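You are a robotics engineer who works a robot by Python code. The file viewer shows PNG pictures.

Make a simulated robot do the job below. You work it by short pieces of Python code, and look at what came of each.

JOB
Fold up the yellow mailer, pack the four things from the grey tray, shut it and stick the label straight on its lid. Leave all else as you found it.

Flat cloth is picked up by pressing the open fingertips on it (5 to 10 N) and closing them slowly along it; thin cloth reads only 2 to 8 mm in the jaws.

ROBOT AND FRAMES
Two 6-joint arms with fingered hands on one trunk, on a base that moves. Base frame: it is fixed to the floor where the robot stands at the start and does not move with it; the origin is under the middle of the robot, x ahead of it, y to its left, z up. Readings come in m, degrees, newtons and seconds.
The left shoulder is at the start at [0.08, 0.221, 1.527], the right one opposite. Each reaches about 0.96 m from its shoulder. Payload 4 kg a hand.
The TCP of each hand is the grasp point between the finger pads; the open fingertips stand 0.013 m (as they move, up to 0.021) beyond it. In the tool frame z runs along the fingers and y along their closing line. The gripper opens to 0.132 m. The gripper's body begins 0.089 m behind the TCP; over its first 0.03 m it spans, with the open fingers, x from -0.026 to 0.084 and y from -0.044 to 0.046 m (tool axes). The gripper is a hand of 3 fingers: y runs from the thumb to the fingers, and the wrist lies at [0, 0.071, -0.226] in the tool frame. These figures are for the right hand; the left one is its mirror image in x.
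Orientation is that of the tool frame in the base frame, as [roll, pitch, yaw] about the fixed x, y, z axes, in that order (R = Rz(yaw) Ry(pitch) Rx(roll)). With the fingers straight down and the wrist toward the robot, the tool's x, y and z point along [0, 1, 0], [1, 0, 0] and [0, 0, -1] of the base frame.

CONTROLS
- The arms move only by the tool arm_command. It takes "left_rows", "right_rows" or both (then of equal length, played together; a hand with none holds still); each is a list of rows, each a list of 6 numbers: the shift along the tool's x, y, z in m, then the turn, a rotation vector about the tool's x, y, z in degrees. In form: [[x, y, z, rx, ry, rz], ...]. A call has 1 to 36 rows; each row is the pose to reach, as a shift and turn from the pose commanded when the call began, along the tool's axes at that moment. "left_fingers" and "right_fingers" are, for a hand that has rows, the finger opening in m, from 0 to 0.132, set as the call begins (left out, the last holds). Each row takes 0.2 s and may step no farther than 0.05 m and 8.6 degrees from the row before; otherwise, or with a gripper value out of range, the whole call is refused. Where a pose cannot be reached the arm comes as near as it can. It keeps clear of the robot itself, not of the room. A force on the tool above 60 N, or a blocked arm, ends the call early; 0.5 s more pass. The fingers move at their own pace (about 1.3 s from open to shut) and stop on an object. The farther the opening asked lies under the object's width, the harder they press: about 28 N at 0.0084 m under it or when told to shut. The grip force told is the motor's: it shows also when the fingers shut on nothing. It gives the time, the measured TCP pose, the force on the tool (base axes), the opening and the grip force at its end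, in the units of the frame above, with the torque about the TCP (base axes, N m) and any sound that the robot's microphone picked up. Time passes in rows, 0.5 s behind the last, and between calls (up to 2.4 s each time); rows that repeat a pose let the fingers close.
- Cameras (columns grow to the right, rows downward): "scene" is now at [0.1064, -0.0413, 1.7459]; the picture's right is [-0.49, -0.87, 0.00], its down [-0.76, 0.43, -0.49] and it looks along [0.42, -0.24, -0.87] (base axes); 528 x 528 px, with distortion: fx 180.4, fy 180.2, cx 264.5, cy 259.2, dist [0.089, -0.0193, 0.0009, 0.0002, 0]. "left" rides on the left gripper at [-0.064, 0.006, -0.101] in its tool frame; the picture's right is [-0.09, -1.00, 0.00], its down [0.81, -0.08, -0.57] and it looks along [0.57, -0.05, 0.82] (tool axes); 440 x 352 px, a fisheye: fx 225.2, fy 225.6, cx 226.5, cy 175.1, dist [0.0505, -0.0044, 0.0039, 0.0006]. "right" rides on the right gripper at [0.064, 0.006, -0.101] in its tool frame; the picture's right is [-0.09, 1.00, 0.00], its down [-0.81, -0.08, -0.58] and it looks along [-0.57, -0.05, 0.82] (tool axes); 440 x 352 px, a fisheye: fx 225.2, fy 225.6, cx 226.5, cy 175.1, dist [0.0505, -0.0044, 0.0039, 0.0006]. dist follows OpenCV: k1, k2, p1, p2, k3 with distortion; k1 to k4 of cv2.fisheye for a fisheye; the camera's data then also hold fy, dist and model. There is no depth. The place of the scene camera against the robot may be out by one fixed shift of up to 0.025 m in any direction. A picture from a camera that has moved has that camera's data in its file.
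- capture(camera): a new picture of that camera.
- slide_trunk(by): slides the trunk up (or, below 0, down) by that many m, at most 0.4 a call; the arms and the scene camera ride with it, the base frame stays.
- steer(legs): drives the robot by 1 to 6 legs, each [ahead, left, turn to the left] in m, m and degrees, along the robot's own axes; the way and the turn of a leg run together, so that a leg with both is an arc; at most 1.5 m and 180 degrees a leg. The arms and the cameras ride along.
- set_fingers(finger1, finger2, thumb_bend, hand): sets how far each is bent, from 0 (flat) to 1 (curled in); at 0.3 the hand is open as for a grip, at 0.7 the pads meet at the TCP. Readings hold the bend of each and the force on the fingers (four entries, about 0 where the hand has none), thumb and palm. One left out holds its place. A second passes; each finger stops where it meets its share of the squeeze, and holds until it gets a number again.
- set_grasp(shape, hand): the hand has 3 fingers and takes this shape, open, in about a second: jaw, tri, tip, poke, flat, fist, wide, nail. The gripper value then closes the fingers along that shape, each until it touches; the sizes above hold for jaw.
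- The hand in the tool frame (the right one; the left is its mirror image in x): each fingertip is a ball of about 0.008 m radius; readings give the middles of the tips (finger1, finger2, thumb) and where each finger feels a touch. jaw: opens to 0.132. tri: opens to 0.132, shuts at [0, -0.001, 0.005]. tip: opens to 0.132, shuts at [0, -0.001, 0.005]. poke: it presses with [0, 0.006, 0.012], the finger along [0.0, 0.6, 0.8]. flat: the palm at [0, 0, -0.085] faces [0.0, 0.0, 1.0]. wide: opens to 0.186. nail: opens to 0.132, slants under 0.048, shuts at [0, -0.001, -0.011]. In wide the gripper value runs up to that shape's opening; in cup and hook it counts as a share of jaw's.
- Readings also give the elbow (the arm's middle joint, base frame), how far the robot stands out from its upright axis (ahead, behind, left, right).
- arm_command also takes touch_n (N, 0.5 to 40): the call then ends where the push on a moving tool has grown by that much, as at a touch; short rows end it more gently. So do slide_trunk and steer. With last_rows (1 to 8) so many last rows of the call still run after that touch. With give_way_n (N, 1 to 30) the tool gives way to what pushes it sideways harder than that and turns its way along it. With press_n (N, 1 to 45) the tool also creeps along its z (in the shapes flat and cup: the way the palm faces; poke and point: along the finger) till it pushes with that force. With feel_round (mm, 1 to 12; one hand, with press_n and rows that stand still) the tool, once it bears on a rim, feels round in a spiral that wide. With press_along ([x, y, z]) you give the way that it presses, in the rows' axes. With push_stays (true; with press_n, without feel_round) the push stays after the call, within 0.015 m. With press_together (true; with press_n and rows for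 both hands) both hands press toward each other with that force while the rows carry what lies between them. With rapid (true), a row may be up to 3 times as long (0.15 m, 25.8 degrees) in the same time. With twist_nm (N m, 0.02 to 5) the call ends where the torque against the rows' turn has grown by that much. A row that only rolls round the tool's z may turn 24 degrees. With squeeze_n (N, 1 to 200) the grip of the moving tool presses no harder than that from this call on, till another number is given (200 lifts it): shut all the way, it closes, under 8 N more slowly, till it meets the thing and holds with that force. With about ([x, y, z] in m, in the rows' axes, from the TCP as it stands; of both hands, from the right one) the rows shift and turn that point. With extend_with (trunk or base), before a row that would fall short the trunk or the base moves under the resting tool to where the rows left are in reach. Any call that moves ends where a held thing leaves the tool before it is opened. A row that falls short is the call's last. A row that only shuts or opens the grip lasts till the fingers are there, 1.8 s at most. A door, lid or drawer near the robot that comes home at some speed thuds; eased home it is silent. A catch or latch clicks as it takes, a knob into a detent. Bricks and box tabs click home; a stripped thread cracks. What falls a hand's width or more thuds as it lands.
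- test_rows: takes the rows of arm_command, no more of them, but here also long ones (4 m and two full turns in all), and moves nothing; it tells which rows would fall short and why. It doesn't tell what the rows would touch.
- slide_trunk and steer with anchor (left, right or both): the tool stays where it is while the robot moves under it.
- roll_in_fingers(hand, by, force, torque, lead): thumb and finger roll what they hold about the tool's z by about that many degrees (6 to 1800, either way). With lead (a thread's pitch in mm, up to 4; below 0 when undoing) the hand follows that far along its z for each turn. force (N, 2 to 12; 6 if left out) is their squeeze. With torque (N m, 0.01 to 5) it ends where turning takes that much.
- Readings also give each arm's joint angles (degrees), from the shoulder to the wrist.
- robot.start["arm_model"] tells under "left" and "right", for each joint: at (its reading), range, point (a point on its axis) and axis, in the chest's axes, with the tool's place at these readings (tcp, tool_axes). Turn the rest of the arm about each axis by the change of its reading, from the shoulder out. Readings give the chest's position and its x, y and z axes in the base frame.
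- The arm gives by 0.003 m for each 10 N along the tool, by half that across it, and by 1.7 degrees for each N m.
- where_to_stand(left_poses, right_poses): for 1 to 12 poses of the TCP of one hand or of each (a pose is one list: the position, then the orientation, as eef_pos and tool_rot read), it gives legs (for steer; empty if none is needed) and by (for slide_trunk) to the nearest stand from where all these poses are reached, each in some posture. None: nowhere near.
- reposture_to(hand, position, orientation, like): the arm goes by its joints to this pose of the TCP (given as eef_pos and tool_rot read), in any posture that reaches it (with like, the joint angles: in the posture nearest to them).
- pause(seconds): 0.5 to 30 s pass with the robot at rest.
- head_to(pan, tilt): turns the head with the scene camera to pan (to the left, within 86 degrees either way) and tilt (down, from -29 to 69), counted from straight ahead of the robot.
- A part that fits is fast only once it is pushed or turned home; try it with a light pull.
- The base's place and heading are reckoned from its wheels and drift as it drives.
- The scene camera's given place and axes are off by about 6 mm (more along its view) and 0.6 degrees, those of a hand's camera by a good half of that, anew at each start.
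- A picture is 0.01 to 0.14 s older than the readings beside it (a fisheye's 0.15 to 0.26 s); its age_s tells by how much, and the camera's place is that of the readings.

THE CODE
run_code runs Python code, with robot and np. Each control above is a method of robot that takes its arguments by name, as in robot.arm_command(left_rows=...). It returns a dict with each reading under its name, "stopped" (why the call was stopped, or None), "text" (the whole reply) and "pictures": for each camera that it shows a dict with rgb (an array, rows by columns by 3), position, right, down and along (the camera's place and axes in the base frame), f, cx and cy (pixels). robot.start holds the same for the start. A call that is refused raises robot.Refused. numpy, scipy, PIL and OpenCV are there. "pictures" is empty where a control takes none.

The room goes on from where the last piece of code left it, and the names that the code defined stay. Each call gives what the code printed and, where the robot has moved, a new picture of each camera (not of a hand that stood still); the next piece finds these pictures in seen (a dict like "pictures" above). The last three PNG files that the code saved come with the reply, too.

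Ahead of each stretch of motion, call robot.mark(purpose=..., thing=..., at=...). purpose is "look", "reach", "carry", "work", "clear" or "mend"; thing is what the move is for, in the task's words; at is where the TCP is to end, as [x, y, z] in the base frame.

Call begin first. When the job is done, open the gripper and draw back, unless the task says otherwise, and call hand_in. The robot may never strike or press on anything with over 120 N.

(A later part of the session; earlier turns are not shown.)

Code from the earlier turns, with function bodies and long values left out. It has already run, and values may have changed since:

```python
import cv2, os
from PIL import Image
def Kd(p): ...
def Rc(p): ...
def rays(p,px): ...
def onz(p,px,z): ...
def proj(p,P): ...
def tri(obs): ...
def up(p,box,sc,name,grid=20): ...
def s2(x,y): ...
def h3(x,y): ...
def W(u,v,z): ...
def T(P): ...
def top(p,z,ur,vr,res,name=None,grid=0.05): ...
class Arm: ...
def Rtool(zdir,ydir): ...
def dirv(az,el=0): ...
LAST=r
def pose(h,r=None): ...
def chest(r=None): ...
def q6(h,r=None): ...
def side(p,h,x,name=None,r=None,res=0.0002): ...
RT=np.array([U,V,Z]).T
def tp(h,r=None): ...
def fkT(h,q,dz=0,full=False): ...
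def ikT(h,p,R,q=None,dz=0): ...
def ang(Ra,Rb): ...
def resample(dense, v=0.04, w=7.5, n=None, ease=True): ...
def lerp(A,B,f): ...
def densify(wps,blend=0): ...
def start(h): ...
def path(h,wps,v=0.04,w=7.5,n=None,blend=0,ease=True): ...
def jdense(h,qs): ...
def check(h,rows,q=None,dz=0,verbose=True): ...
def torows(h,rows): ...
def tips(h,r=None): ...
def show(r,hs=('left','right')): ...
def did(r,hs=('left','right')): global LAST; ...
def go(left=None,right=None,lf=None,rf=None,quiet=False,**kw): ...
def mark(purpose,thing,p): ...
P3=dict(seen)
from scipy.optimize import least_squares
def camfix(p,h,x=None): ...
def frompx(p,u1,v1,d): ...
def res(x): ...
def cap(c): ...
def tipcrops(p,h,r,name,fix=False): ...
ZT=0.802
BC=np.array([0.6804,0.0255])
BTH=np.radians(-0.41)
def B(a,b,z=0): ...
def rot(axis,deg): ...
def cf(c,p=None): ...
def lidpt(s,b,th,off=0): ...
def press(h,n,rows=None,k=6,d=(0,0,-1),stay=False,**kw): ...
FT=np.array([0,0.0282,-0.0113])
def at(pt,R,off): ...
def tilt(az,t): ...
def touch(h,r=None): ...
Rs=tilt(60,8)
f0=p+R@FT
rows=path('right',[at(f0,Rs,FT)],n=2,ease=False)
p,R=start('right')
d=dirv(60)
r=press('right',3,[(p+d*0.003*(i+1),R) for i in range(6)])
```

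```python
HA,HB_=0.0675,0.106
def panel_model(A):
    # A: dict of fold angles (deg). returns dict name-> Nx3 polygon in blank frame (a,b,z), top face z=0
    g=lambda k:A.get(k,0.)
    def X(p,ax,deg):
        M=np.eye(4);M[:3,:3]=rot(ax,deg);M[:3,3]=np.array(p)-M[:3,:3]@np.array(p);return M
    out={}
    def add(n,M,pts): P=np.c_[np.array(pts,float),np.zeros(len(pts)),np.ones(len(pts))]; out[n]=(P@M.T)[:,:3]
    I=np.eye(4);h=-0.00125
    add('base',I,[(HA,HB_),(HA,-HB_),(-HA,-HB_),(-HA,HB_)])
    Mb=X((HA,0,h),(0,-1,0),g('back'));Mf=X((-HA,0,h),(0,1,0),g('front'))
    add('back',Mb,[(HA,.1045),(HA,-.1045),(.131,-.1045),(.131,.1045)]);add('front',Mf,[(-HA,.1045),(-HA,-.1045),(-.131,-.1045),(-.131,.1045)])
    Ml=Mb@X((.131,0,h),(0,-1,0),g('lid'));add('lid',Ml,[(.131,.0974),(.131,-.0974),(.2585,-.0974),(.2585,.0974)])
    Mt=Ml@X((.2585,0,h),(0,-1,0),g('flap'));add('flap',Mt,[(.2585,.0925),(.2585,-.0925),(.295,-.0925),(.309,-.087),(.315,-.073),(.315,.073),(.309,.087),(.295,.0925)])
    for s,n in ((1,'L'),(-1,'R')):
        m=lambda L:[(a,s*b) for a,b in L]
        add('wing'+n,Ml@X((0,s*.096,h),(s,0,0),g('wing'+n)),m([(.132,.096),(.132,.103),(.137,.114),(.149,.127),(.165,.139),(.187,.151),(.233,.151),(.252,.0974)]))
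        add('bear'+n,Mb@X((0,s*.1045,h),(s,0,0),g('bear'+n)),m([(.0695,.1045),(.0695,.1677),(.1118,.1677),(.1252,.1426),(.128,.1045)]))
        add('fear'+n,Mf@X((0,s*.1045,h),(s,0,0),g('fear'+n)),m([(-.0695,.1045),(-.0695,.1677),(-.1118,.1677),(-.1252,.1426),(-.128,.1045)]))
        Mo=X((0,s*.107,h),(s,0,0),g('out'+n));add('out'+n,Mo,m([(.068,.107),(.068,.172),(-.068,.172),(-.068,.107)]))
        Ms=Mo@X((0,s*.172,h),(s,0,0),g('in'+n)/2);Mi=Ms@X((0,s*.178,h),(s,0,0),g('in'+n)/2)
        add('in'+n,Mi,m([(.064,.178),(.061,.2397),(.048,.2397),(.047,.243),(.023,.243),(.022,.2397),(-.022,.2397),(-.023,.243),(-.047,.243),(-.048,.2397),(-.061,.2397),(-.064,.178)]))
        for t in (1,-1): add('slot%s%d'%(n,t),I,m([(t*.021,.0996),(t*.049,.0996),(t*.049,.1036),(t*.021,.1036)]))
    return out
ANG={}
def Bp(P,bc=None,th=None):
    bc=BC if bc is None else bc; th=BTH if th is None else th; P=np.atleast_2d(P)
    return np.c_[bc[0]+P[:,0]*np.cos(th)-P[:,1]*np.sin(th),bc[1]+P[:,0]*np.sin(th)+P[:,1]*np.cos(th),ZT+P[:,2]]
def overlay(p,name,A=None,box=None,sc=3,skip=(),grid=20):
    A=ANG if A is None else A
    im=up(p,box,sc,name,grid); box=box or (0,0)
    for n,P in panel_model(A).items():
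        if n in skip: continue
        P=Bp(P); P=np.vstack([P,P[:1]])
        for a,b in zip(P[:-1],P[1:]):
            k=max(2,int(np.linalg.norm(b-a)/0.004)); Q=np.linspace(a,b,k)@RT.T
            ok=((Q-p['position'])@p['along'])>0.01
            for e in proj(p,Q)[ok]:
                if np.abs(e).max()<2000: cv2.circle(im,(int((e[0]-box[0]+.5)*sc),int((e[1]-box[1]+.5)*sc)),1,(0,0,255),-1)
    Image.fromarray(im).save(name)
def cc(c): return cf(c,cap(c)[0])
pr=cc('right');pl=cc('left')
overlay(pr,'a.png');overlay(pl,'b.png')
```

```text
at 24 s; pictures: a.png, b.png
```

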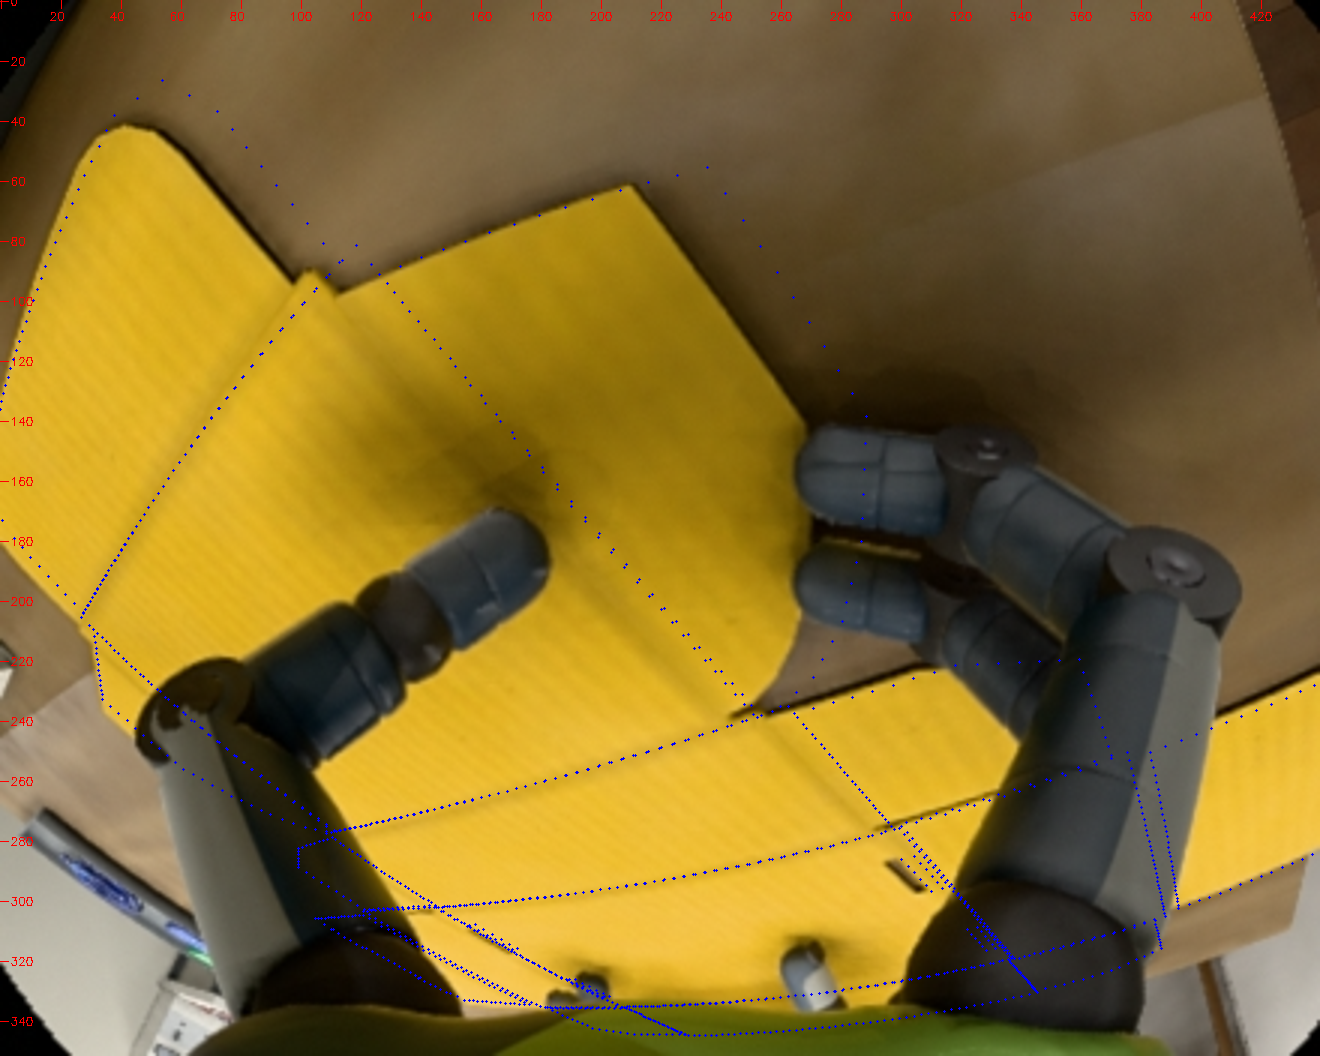

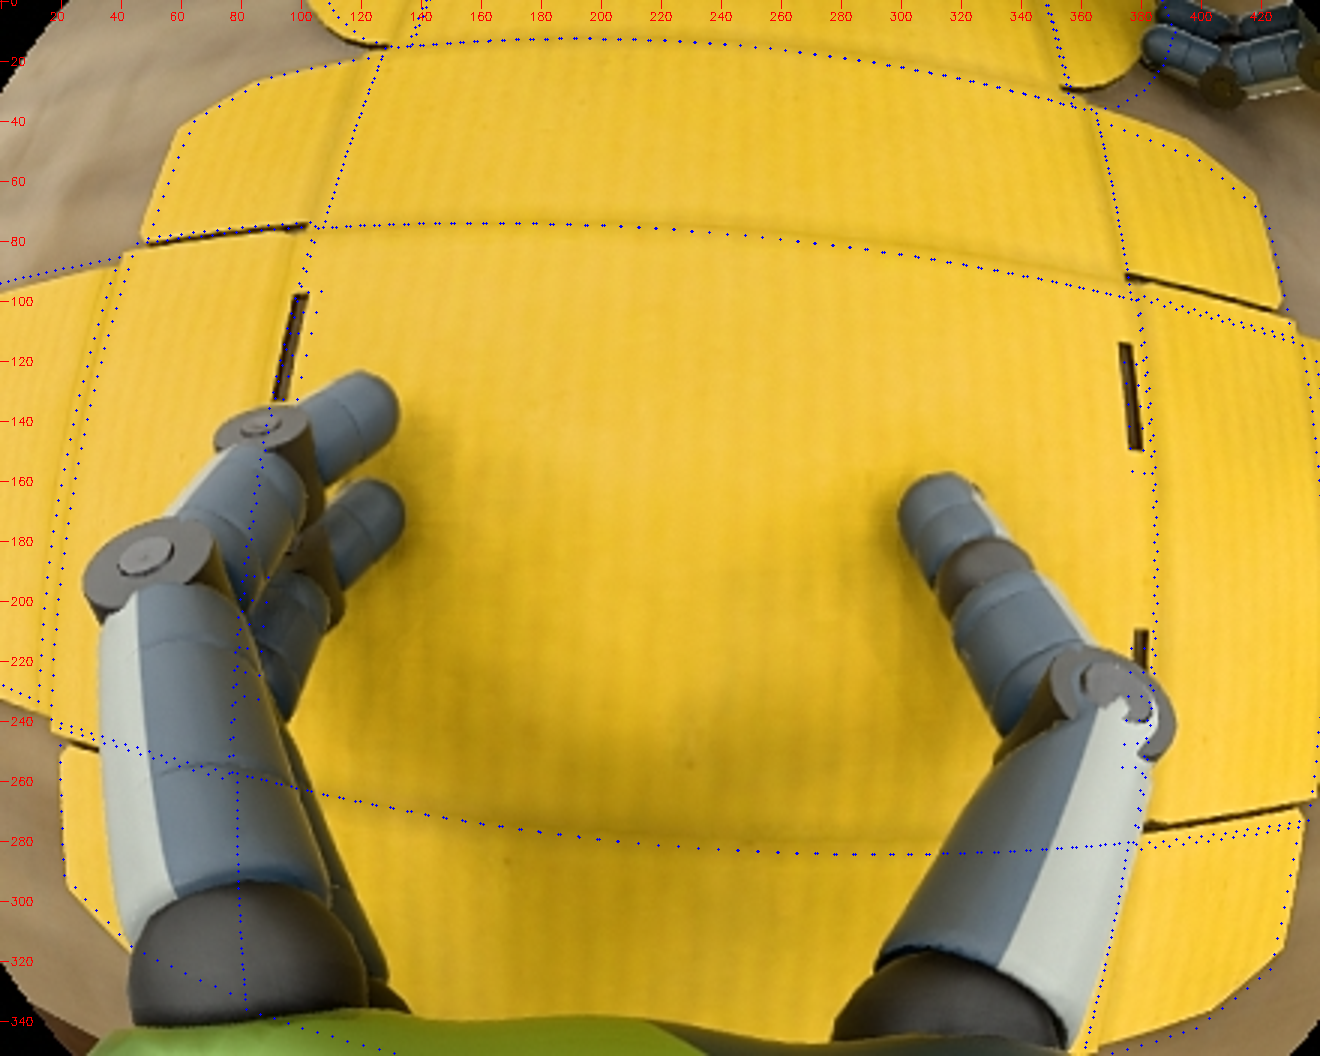

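```python
p,R=start('right'); f0=p+R@FT; print(f0)
wp=at(f0+[0,0,0.018]+dirv(60)*0.001,tilt(60,24),FT)
mark('work','lid wing of the yellow mailer',wp[0])
r=go(right=path('right',[wp],v=0.004,w=3))
print(touch('right'), r['right_fingertips'], r['left_wrist_force'])
pr=cc('right');pl=cc('left')
overlay(pr,'a.png');overlay(pl,'b.png',box=(260,0,440,130),sc=6)
```

```text
[ 0.855  -0.115   0.8086]
t 26.7 stopped: None
  > right joints allow a turn about the tool's z of: [50.0, -70.0]
  right p [ 0.8706 -0.0868  0.8273] z [ 0.2   0.35 -0.91] y [-0.46 -0.79 -0.41] F [ 0.4 -0.1  0.4] w 0.0398 ff [0.1, 0.1, 0.0, 0.0, 0.0, 0.0] q [  3.  34.  60.  60. -68. 106.]
     tips [[0.866, -0.1186, 0.826], [0.8448, -0.1065, 0.8259], [0.8814, -0.0685, 0.8502]]
[] [[0.0119, 0.0278, -0.011], [-0.0125, 0.0279, -0.0109], [0.0002, -0.0287, -0.0122]] [-0.7, 0.8, 12.1]
at 27 s; pictures: scene, right, a.png, b.png
```

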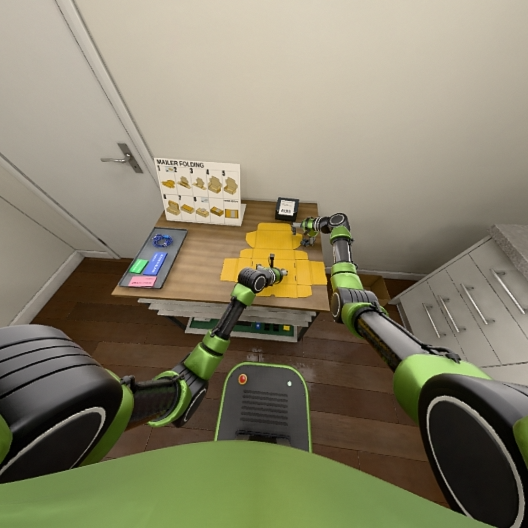

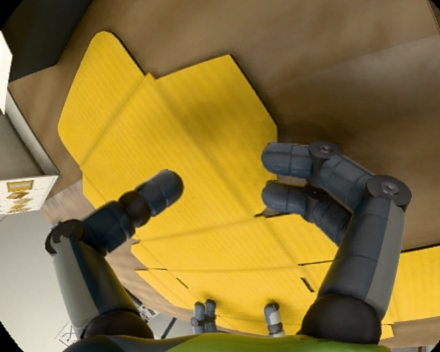

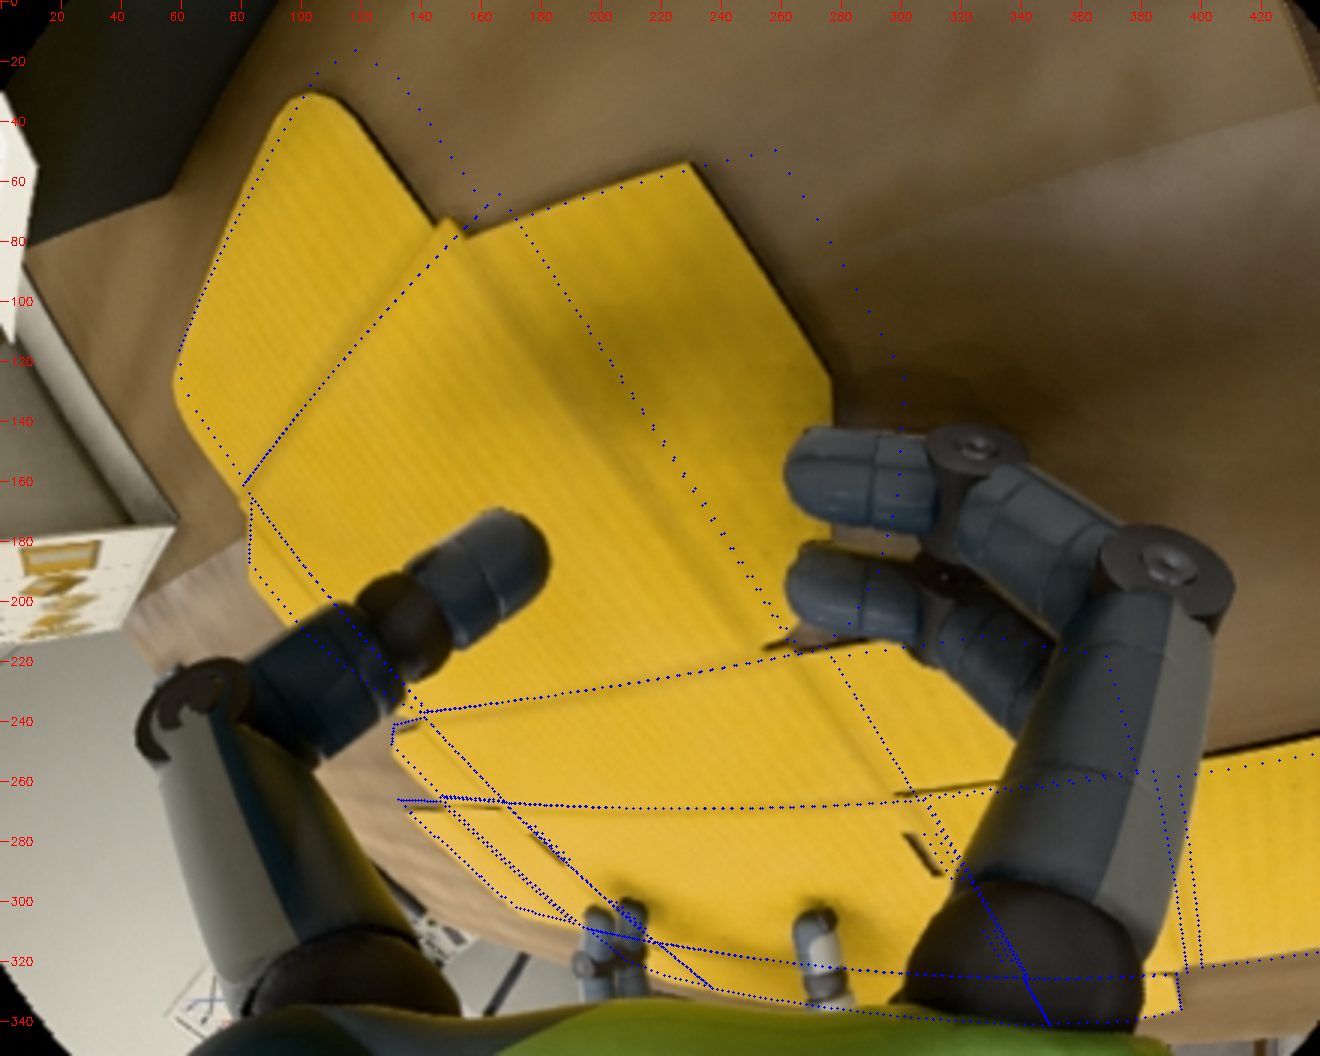

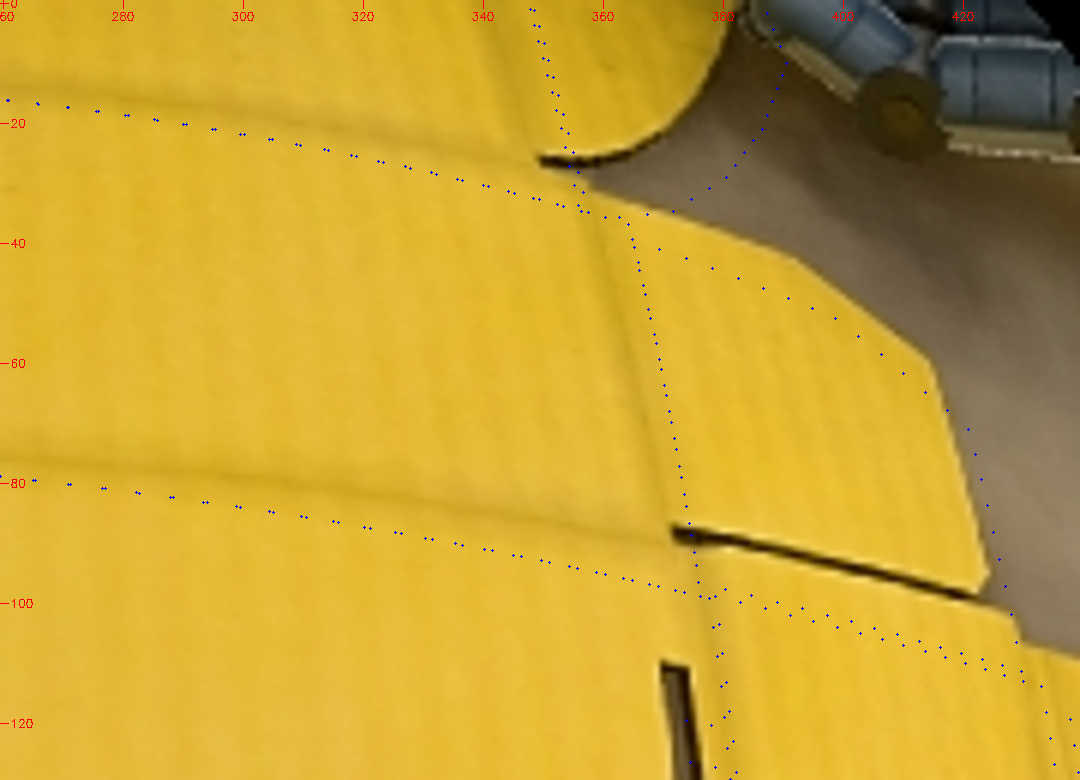

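```python
def fit(obs,free=(),posefree=True,A=None,verbose=True,prior=None):
    # obs: list of (camera dict, panel, vertex index (or tuple of indices to average), pixel)
    global BC,BTH
    A=dict(ANG if A is None else A)
    def f(x):
        a=dict(A); a.update(dict(zip(free,x[3:]))); M=panel_model(a); out=[]
        for p,n,i,px in obs:
            P=M[n][list(i)].mean(0) if isinstance(i,tuple) else M[n][i]
            out+=list(proj(p,Bp(P,BC+x[:2]*0.001,BTH+np.radians(x[2]))@RT.T)[0]-px)
        w=0.01 if posefree is True else (100 if not posefree else posefree)
        return np.r_[out,w*x[:3],0.002*(x[3:]-[A.get(k,0) for k in free])]
    o=least_squares(f,np.r_[0,0,0,[A.get(k,0) for k in free]])
    BC=BC+o.x[:2]*0.001; BTH+=np.radians(o.x[2]); ANG.update({k:round(float(v),1) for k,v in zip(free,o.x[3:])})
    if verbose: print('BC',BC,'th %.2f'%np.degrees(BTH),ANG,'res',o.fun[:2*len(obs)].round(1))
def slots(p,name=None):
    im=top(p,ZT,(BC[0]-0.09,BC[0]+0.09),(BC[1]-0.14,BC[1]+0.14),0.0005,name,0).astype(float)
    dark=(im[...,0]<0.62*cv2.medianBlur(im[...,0].astype(np.uint8),31))&(im[...,0]>1.15*im[...,2])
    n,lab,st,cen=cv2.connectedComponentsWithStats(dark.astype(np.uint8)); out=[]
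    for i in range(1,n):
        w,h,a=st[i,2:5]
        if 46<h<66 and w<18 and a>150:
            P=np.array([BC[0]+0.09-(st[i,1]+h/2-.5)*0.0005,BC[1]+0.14-cen[i,0]*0.0005,ZT]); d=P[:2]-BC
            out.append((p,'slot%s%d'%('L' if d[1]>0 else 'R',1 if d[0]>0 else -1),(0,1,2,3),proj(p,RT@P)[0])); print(out[-1][1],P,h)
    return out
ob=slots(pl,'a.png'); fit(ob)
top(pr,0.7995,(0.45,1.05),(-0.3,0.1),0.0005,'b.png');top(cf('right',P3['right']),0.7995,(0.45,1.05),(-0.3,0.3),0.0005,'c.png')
```

```text
slotR1 [ 0.7221 -0.074   0.802 ] 56
slotL1 [0.7149 0.1319 0.802 ] 57
BC [0.6832 0.0278] th 2.01 {} res [-1.6  0.2  1.5  0.3]
at 27 s; pictures: a.png, b.png, c.png
```

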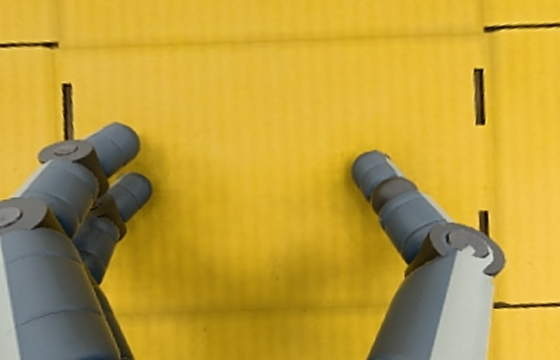

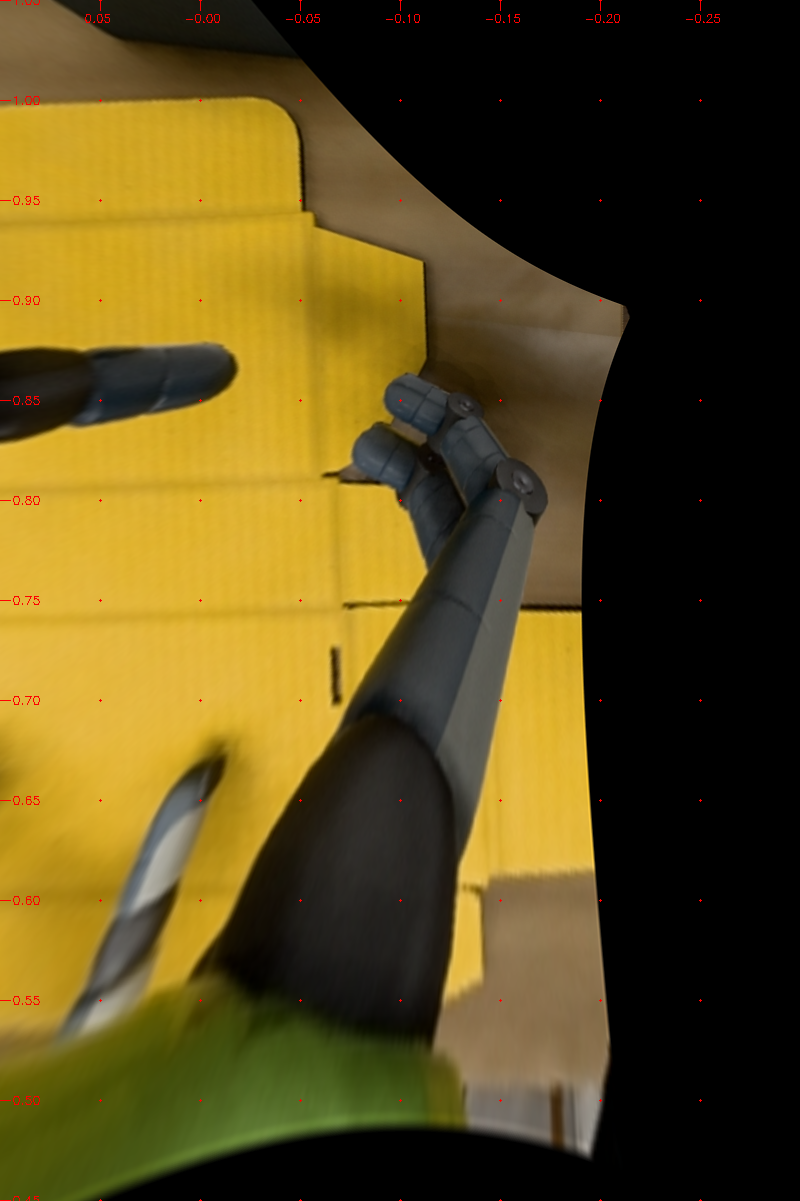

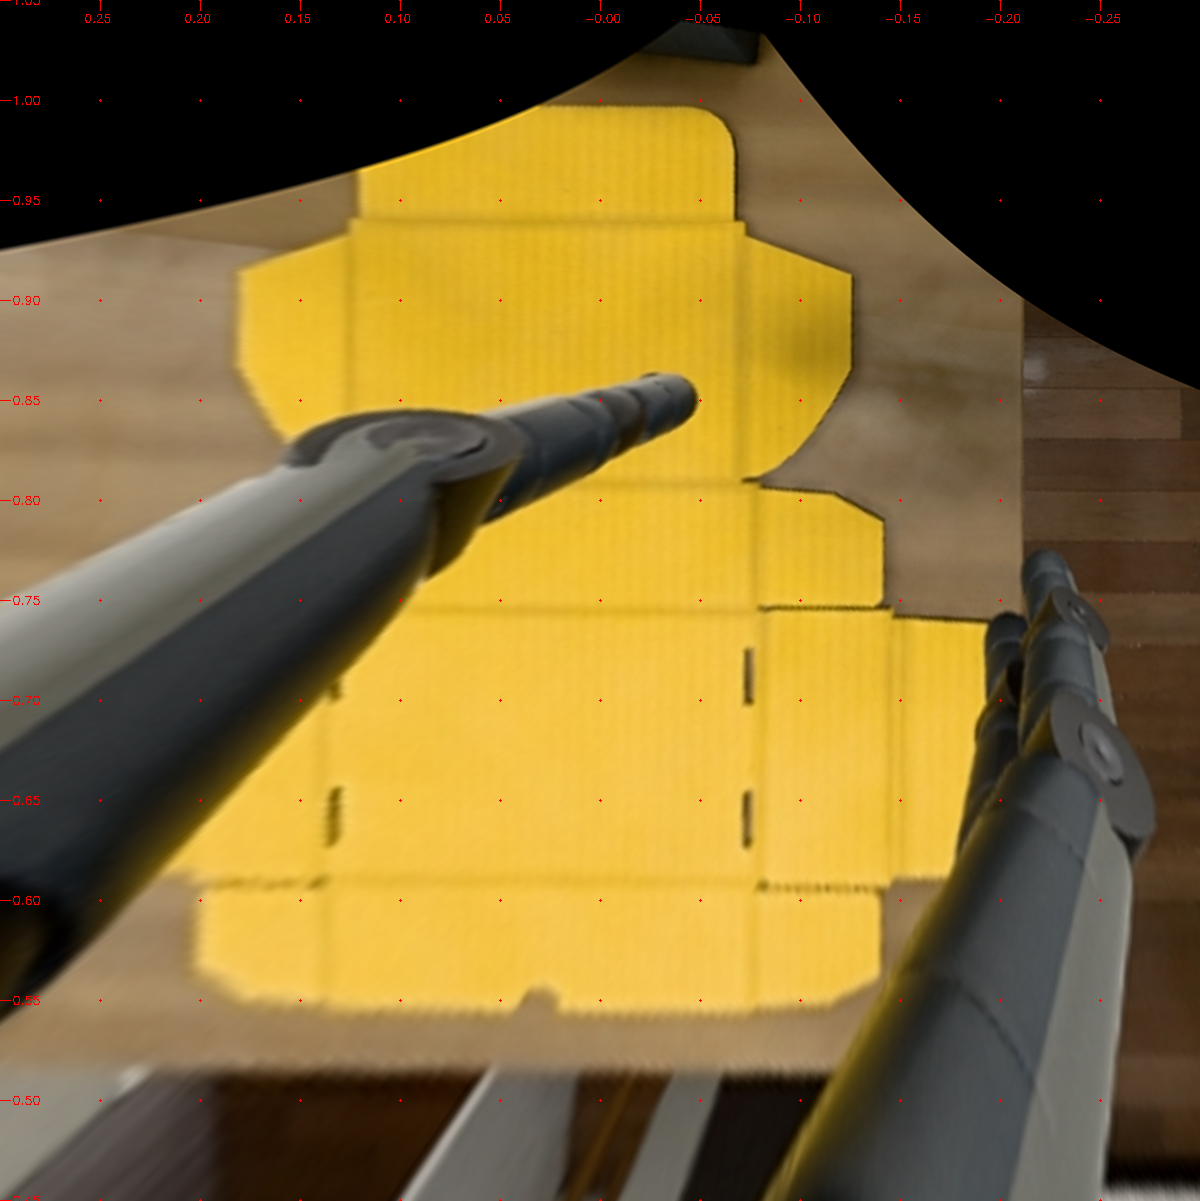

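```python
p,R=tp('left')
mark('carry','yellow mailer (slide to the bench corner)',p+[-0.062,-0.118,0])
r=did(robot.steer(legs=[[-0.062,-0.099,-2.0]]))
print(r['robot x, y, heading'],r.get('left_still pressing with'))
d=tp('left')[0]-p; print(d); BC=BC+d[:2]; BTH-=np.radians(2)
pr=cc('right');pl=cc('left')
fit(slots(pl))
overlay(pr,'a.png');overlay(pl,'b.png')
```

```text
t 28.9 stopped: None
  left p [ 0.6142 -0.0803  0.8189] z [ 0.68  0.02 -0.73] y [0.04 1.   0.07] F [0.6 2.1 6.5] w 0.0955 ff [0.0, 6.1, 0.0, 0.1, 2.9, 0.0] q [-26.  -4. 109.  22. -58.  94.]
     tips [[0.6291, -0.0263, 0.8264], [0.6111, -0.0227, 0.8115], [0.6147, -0.1373, 0.8126]]
  right p [ 0.8018 -0.2128  0.8266] z [ 0.22  0.34 -0.91] y [-0.49 -0.77 -0.41] F [-1.1 -0.6  0. ] w 0.0398 ff [0.0, 0.1, 0.1, 0.0, 0.0, 0.0] q [  3.  34.  60.  60. -68. 106.]
     tips [[0.796, -0.2444, 0.8253], [0.7753, -0.2314, 0.8252], [0.8133, -0.1949, 0.8494]]
[0.0369, -0.0821, -21.9] None
[-0.0651 -0.1193 -0.0018]
slotL1 [ 0.6497 -0.0769  0.802 ] 55
BC [ 0.576  -0.1552] th -24.24 {} res [-0. -0.]
at 29 s; pictures: scene, right, left, a.png, b.png
```

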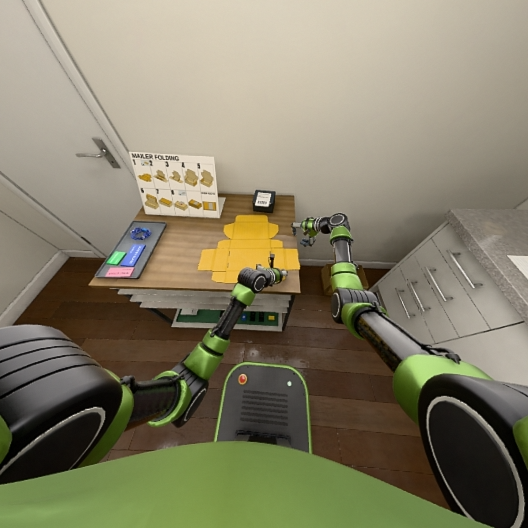

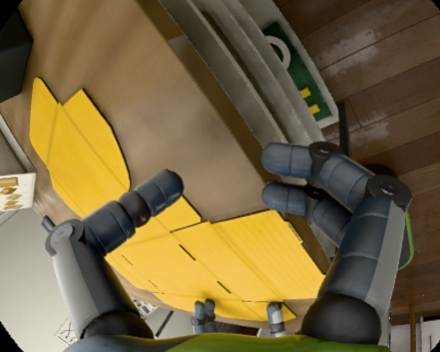

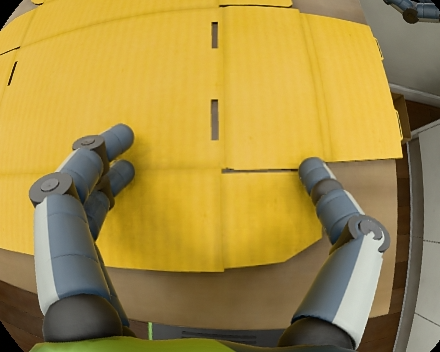

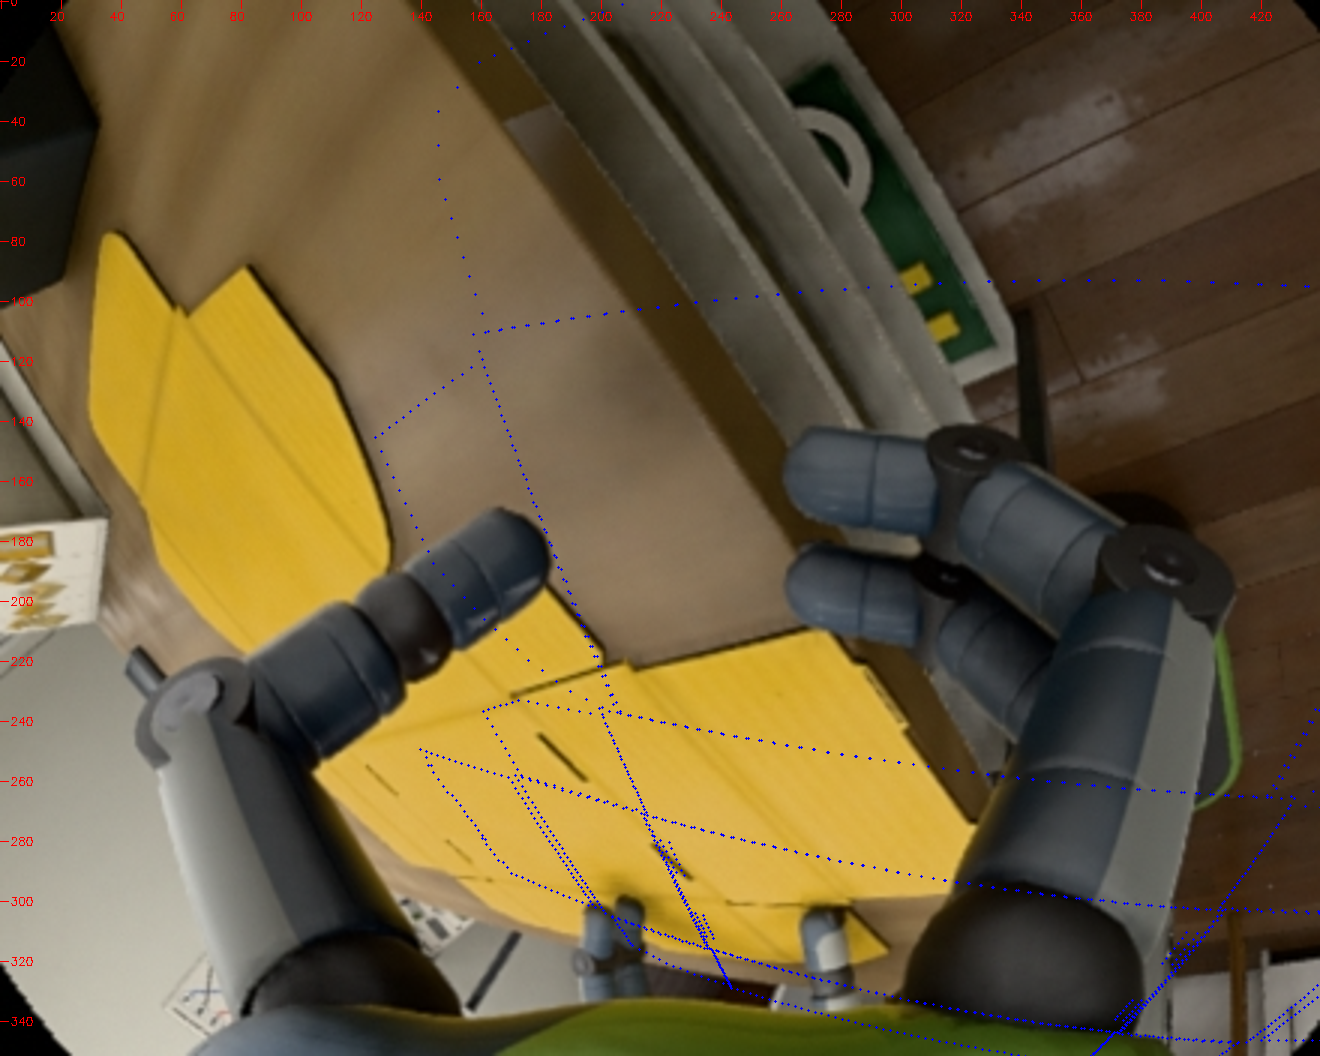

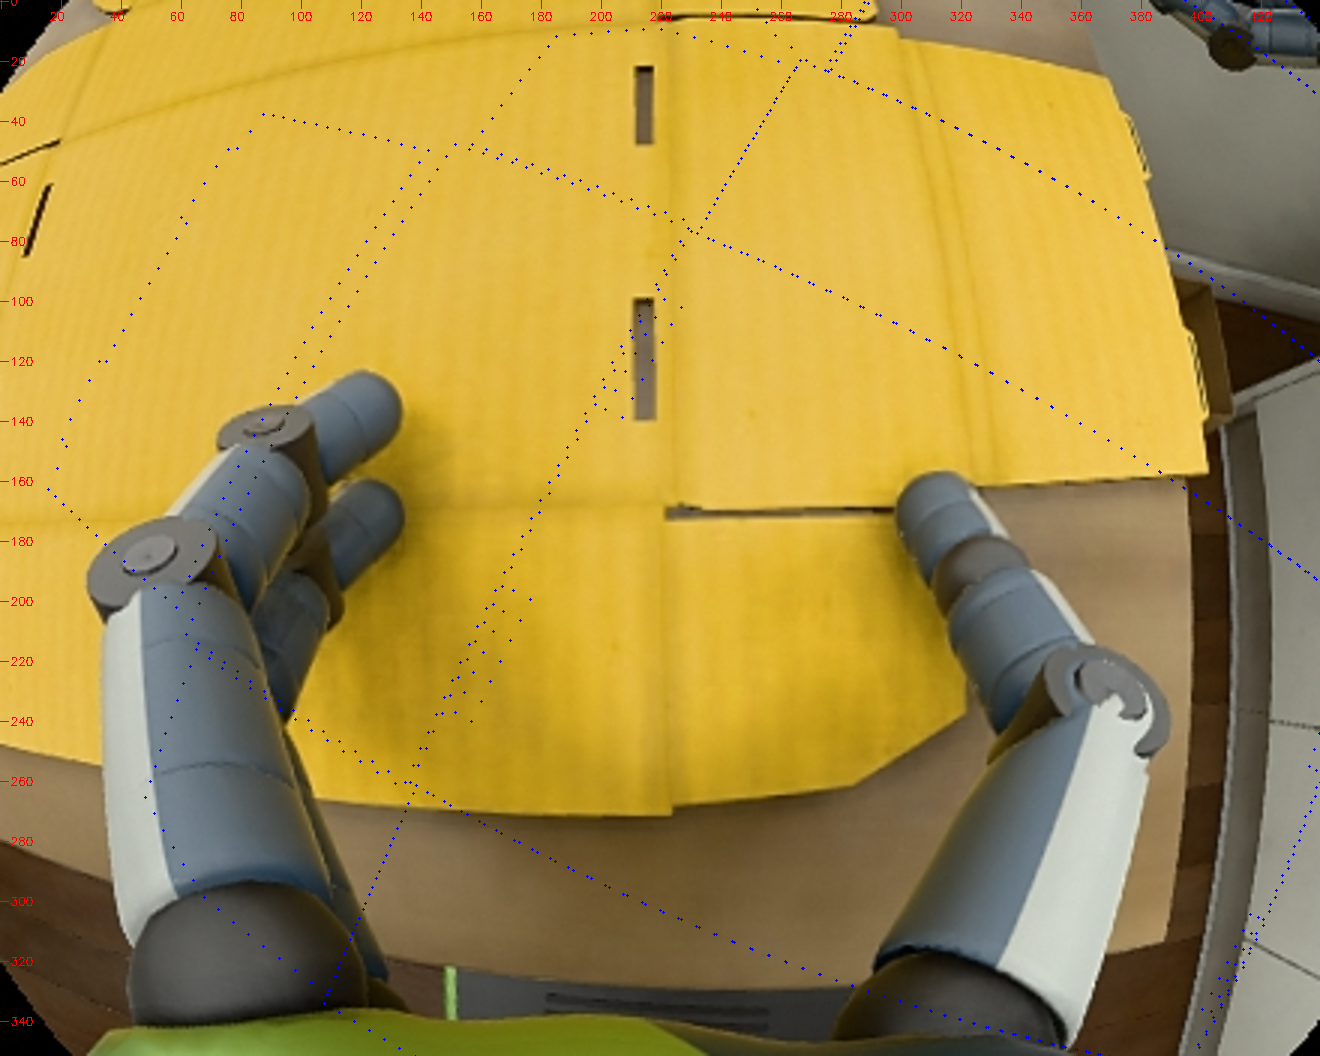

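```python
BC=np.array([0.683,0.028]);BTH=np.radians(2)
C4=(0,1,2,3)
fit([(pl,'slotR1',C4,h3(644,105)),(pl,'slotR-1',C4,h3(644,358)),(pl,'slotL1',C4,h3(38,220)),(pl,'inR',1,h3(1105,76)),(pl,'inR',10,h3(1208,473))])
print(touch('left'))
top(pl,0.7995,(0.45,0.85),(-0.3,0.2),0.0005,'a.png')
p,R=start('left')
mark('mend','yellow mailer base (new hold on the pads)',p+[0.02,0.04,0.03])
r=go(left=path('left',[(p+[0.005,0.005,0.018],R),(p+[0.04,0.07,0.03],R)],v=0.03,blend=3))
r=did(robot.set_grasp(shape='wide',hand='left'),['left']); print(r['left_fingertips'])
```

```text
BC [0.6794 0.0264] th 3.00 {} res [-0.3 -0.1 -0.  -0.5 -0.3  0.3  0.4  1.   0.  -0.4]
[None, ([0.6144, -0.0186, 0.8032], [0.0154, 0.0604, 0.0132]), ([0.6182, -0.1413, 0.8033], [0.0028, -0.0617, 0.0127])]
t 30.5 stopped: None
  > left joints allow a turn about the tool's z of: [100.0, -60.0]
  left p [ 0.655  -0.0102  0.8495] z [ 0.68  0.02 -0.74] y [0.04 1.   0.07] F [-0.   0.9  0.4] w 0.0965 ff [0.0, 0.1, 0.0, 0.1, 0.0, 0.0] q [-13.  -1. 112.  31. -68.  85.]
     tips [[0.6698, 0.0438, 0.8569], [0.6525, 0.0458, 0.8408], [0.6549, -0.066, 0.8425]]
t 31.4 stopped: None
  left p [ 0.6553 -0.0105  0.8493] z [ 0.68  0.02 -0.74] y [0.04 1.   0.07] F [-0.4 -0.5  0.4] w 0.1829 ff [0.1, 0.0, 0.0, 0.0, 0.0, 0.1] q [-13.  -1. 112.  31. -68.  85.]
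     tips [[0.6618, 0.0876, 0.8734], [0.643, 0.0921, 0.8579], [0.6427, -0.1115, 0.8513]]
[[-0.0132, 0.0998, -0.0109], [0.0115, 0.1024, -0.0121], [-0.0002, -0.101, -0.0125]]
at 31 s; pictures: scene, left, a.png
```

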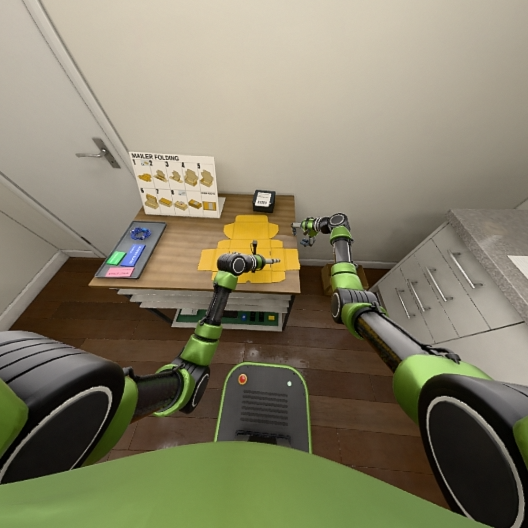

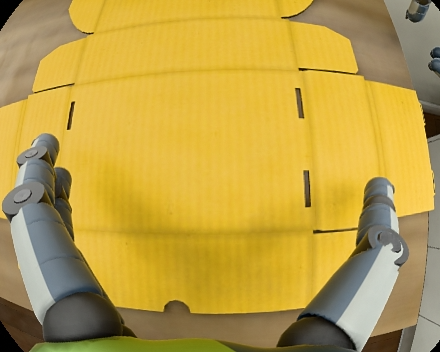

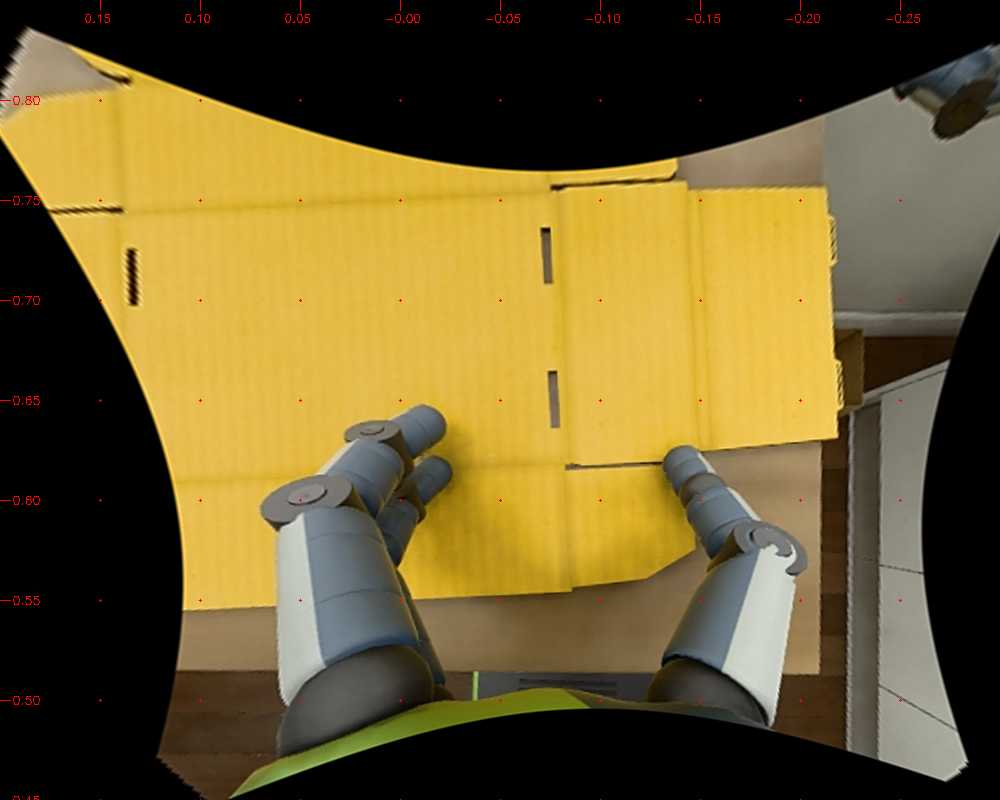

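```python
fit(slots(cf('left')))
RH=rot([0,0,1],np.degrees(BTH))@rot([1,0,0],2.6)@Rtool(dirv(0,-50),[0,1,0])
mid=np.array([0.006,0,-0.004])
wp=at(B(-0.003,0.0,0.008+0.004),RH,mid)
mark('reach','yellow mailer base',wp[0])
r=go(left=path('left',[(wp[0]+[-0.003,-0.003,0.012],RH),wp],v=0.02,blend=2),lf=0.16)
print(r['left_fingertips'])
r=press('left',8,k=5)
print(touch('left'),r['left_fingertips'])
```

```text
slotR1 [ 0.7206 -0.0744  0.802 ] 56
slotL1 [0.7101 0.1293 0.802 ] 56
slotR-1 [ 0.6501 -0.078   0.802 ] 56
BC [0.6802 0.0254] th 2.92 {} res [-0.2  0.4  0.5  0.2 -0.2 -0.3]
t 32.8 stopped: None
  > left joints allow a turn about the tool's z of: [280.0, -50.0]
  left p [0.6879 0.0263 0.8134] z [ 0.64  0.06 -0.77] y [-0.05  1.    0.04] F [ 0.1 -0.2 -0.2] w 0.1601 ff [0.1, 0.0, 0.1, 0.1, 0.0, 0.1] q [ -8.   2. 103.  33. -64.  83.]
     tips [[0.691, 0.1135, 0.827], [0.6719, 0.1128, 0.8112], [0.6893, -0.0615, 0.8123]]
[[-0.0124, 0.0874, -0.0029], [0.0124, 0.087, -0.0031], [0.0009, -0.0878, -0.0038]]
t 34.3 stopped: None
  > left joints allow a turn about the tool's z of: [280.0, -50.0]
  left p [0.6864 0.0265 0.8106] z [ 0.65  0.06 -0.76] y [-0.05  1.    0.04] F [-1.2  1.3  9.3] w 0.1562 ff [0.0, 4.5, 0.1, 0.1, 4.8, 0.0] q [ -8.   2. 102.  34. -64.  83.]
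     tips [[0.6895, 0.1141, 0.8244], [0.6702, 0.1138, 0.8097], [0.6883, -0.0632, 0.8103]]
[None, ([0.67, 0.1189, 0.8026], [0.0166, 0.0927, 0.0012]), ([0.6874, -0.0656, 0.8028], [0.0054, -0.0923, 0.0008])] [[-0.0123, 0.0878, -0.0031], [0.0119, 0.0878, -0.0043], [-0.0002, -0.0897, -0.0042]]
at 34 s; pictures: scene, left
```

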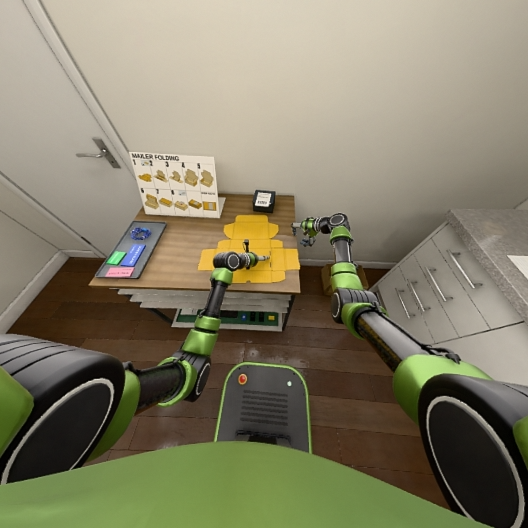

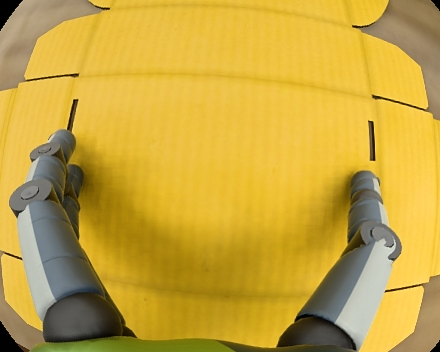

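```python
p,R=start('left'); d=np.array([-0.063,-0.113,0]); d=d/np.linalg.norm(d)
mark('carry','yellow mailer (slide to the bench corner)',p+[-0.063,-0.113,0])
r=press('left',8,[(p+d*s,R) for s in (0.003,0.008,0.014,0.02)])
print(touch('left'))
fit(slots(cc('left')))
```

```text
t 35.8 stopped: None
  > left joints allow a turn about the tool's z of: [280.0, -50.0]
  left p [0.6775 0.0097 0.8107] z [ 0.64  0.06 -0.76] y [-0.05  1.    0.04] F [0.2 0.6 8.3] w 0.1621 ff [0.1, 3.4, 0.0, 0.0, 5.3, 0.1] q [-11.   1. 104.  32. -62.  86.]
     tips [[0.6808, 0.0919, 0.822], [0.6606, 0.0987, 0.8095], [0.6796, -0.0776, 0.811]]
[None, ([0.6614, 0.1023, 0.8028], [0.0158, 0.0929, 0.0014]), ([0.679, -0.0835, 0.8034], [0.0051, -0.0934, 0.0008])]
slotR1 [ 0.7189 -0.0771  0.802 ] 56
slotL1 [0.7082 0.1282 0.802 ] 57
BC [0.6783 0.0234] th 3.03 {} res [-1.2  0.1  1.4  0.3]
at 36 s; pictures: scene, left
```

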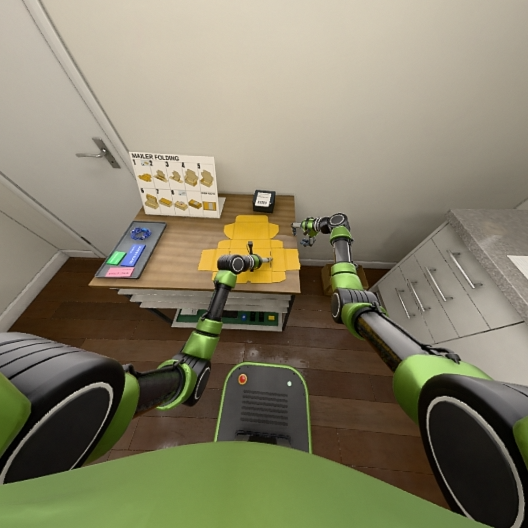

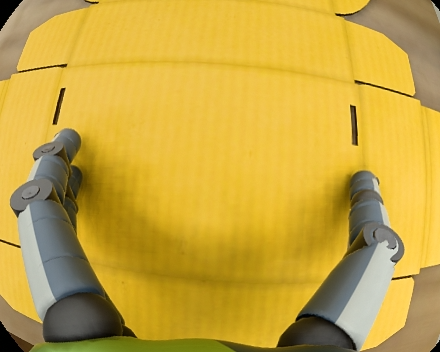

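```python
thumbB=np.array([0.207,0.1565]); fingB=np.array([0.0745,0.186])
def pushpose(bc,th,z,off=np.zeros(2)):
    Rz=rot([0,0,1],np.degrees(th)); y=np.r_[fingB-thumbB,0]; R=Rz@Rtool([0,0,-1],y)
    m=Rz@np.r_[(fingB+thumbB)/2+off,0]+[bc[0],bc[1],0]; m[2]=z; return m,R
span=np.linalg.norm(fingB-thumbB); print(span-0.017)
A0=pushpose(BC,BTH,0.7995+0.0135+0.008,np.array([0.006,0.008])); A1=pushpose([0.617,-0.09],0,0.813)
p,R=start('left')
rows=path('left',[(p+[0,0,0.025],R),(A0[0]+[-0.03,-0.02,0.035],lerp((p,R),A0,.85)[1]),(A0[0]+[0,0,0.015],A0[1]),A0],blend=5)
w,m,Q=check('left',rows); check('left',resample(densify([A0,A1])),Q[-1])
print(A0[0],A1[0],tp('right')[0],tips('right'))
```

```text
0.11874424481354633
left rows 14 err 0.0000 margin 11 jump 9 q end [  9.  37.  62.  12. -61. 161.]
left rows 5 err 0.0037 margin 0 jump 5 q end [ -4.  26.  78.   5. -65. 172.]
[0.8154 0.2102 0.821 ] [0.7577 0.0813 0.813 ] [ 0.8016 -0.2127  0.8266] [[ 0.7958 -0.2443  0.8253]
 [ 0.7751 -0.2314  0.8252]
 [ 0.8131 -0.1948  0.8494]]
at 36 s; pictures: none, as the robot has not moved
```

```python
for lean in (-8,-4,0,4,8):
    f=lambda A:(A[0],A[1]@rot([0,1,0],lean))
    A1=pushpose([0.617,-0.086],np.radians(-2.5),0.813)
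    q=Q[-1]; q,e=ikT('left',*f(A0),q); q1,e1=ikT('left',*f(A1),q); print(lean,f(A1)[1][:,2].round(2),q.round(),q1.round(),round(e1,4))
```

```text
-8 [ 0.04  0.13 -0.99] [  6.  35.  65.   3. -59. 163.] [ -7.  27.  77.  -2. -63. 171.] 0.0
-4 [ 0.02  0.07 -1.  ] [  7.  36.  63.   8. -60. 162.] [ -5.  27.  77.   2. -64. 170.] 0.0
0 [ 0.  0. -1.] [  9.  37.  62.  12. -61. 161.] [ -4.  28.  76.   7. -64. 170.] 0.0
4 [-0.02 -0.07 -1.  ] [ 10.  38.  60.  16. -61. 161.] [ -2.  28.  75.  11. -65. 169.] 0.0
8 [-0.04 -0.13 -0.99] [ 11.  39.  58.  21. -62. 160.] [ -1.  28.  74.  16. -65. 168.] 0.0
at 36 s; pictures: none, as the robot has not moved
```

```python
mark('reach','yellow mailer (left edges)',A0[0])
r=go(left=rows,lf=0.119); print(r['left_fingertips'])
pl=cc('left'); overlay(pl,'a.png')
```

```text
t 36.9 stopped: stopped in row 4 (left hand): the held thing left the tool; the commanded pose is now the measured one
  > left joints allow a turn about the tool's z of: [100.0, -60.0]
  > stopped in row 4 (left hand): the held thing left the tool; the commanded pose is now the measured one
  left p [0.6822 0.0203 0.8289] z [ 0.61  0.09 -0.79] y [-0.13  0.99  0.02] F [-0.3 -0.2 -0.2] w 0.1202 ff [0.0, 0.0, 0.1, 0.0, 0.0, 0.0] q [-10.   3. 106.  30. -65.  92.]
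     tips [[0.6865, 0.0876, 0.8328], [0.6683, 0.0859, 0.8172], [0.6931, -0.047, 0.8248]]
[[-0.0118, 0.0663, 0.0056], [0.0122, 0.0667, 0.0067], [0.0, -0.0681, 0.0038]]
at 37 s; pictures: scene, left, a.png
```

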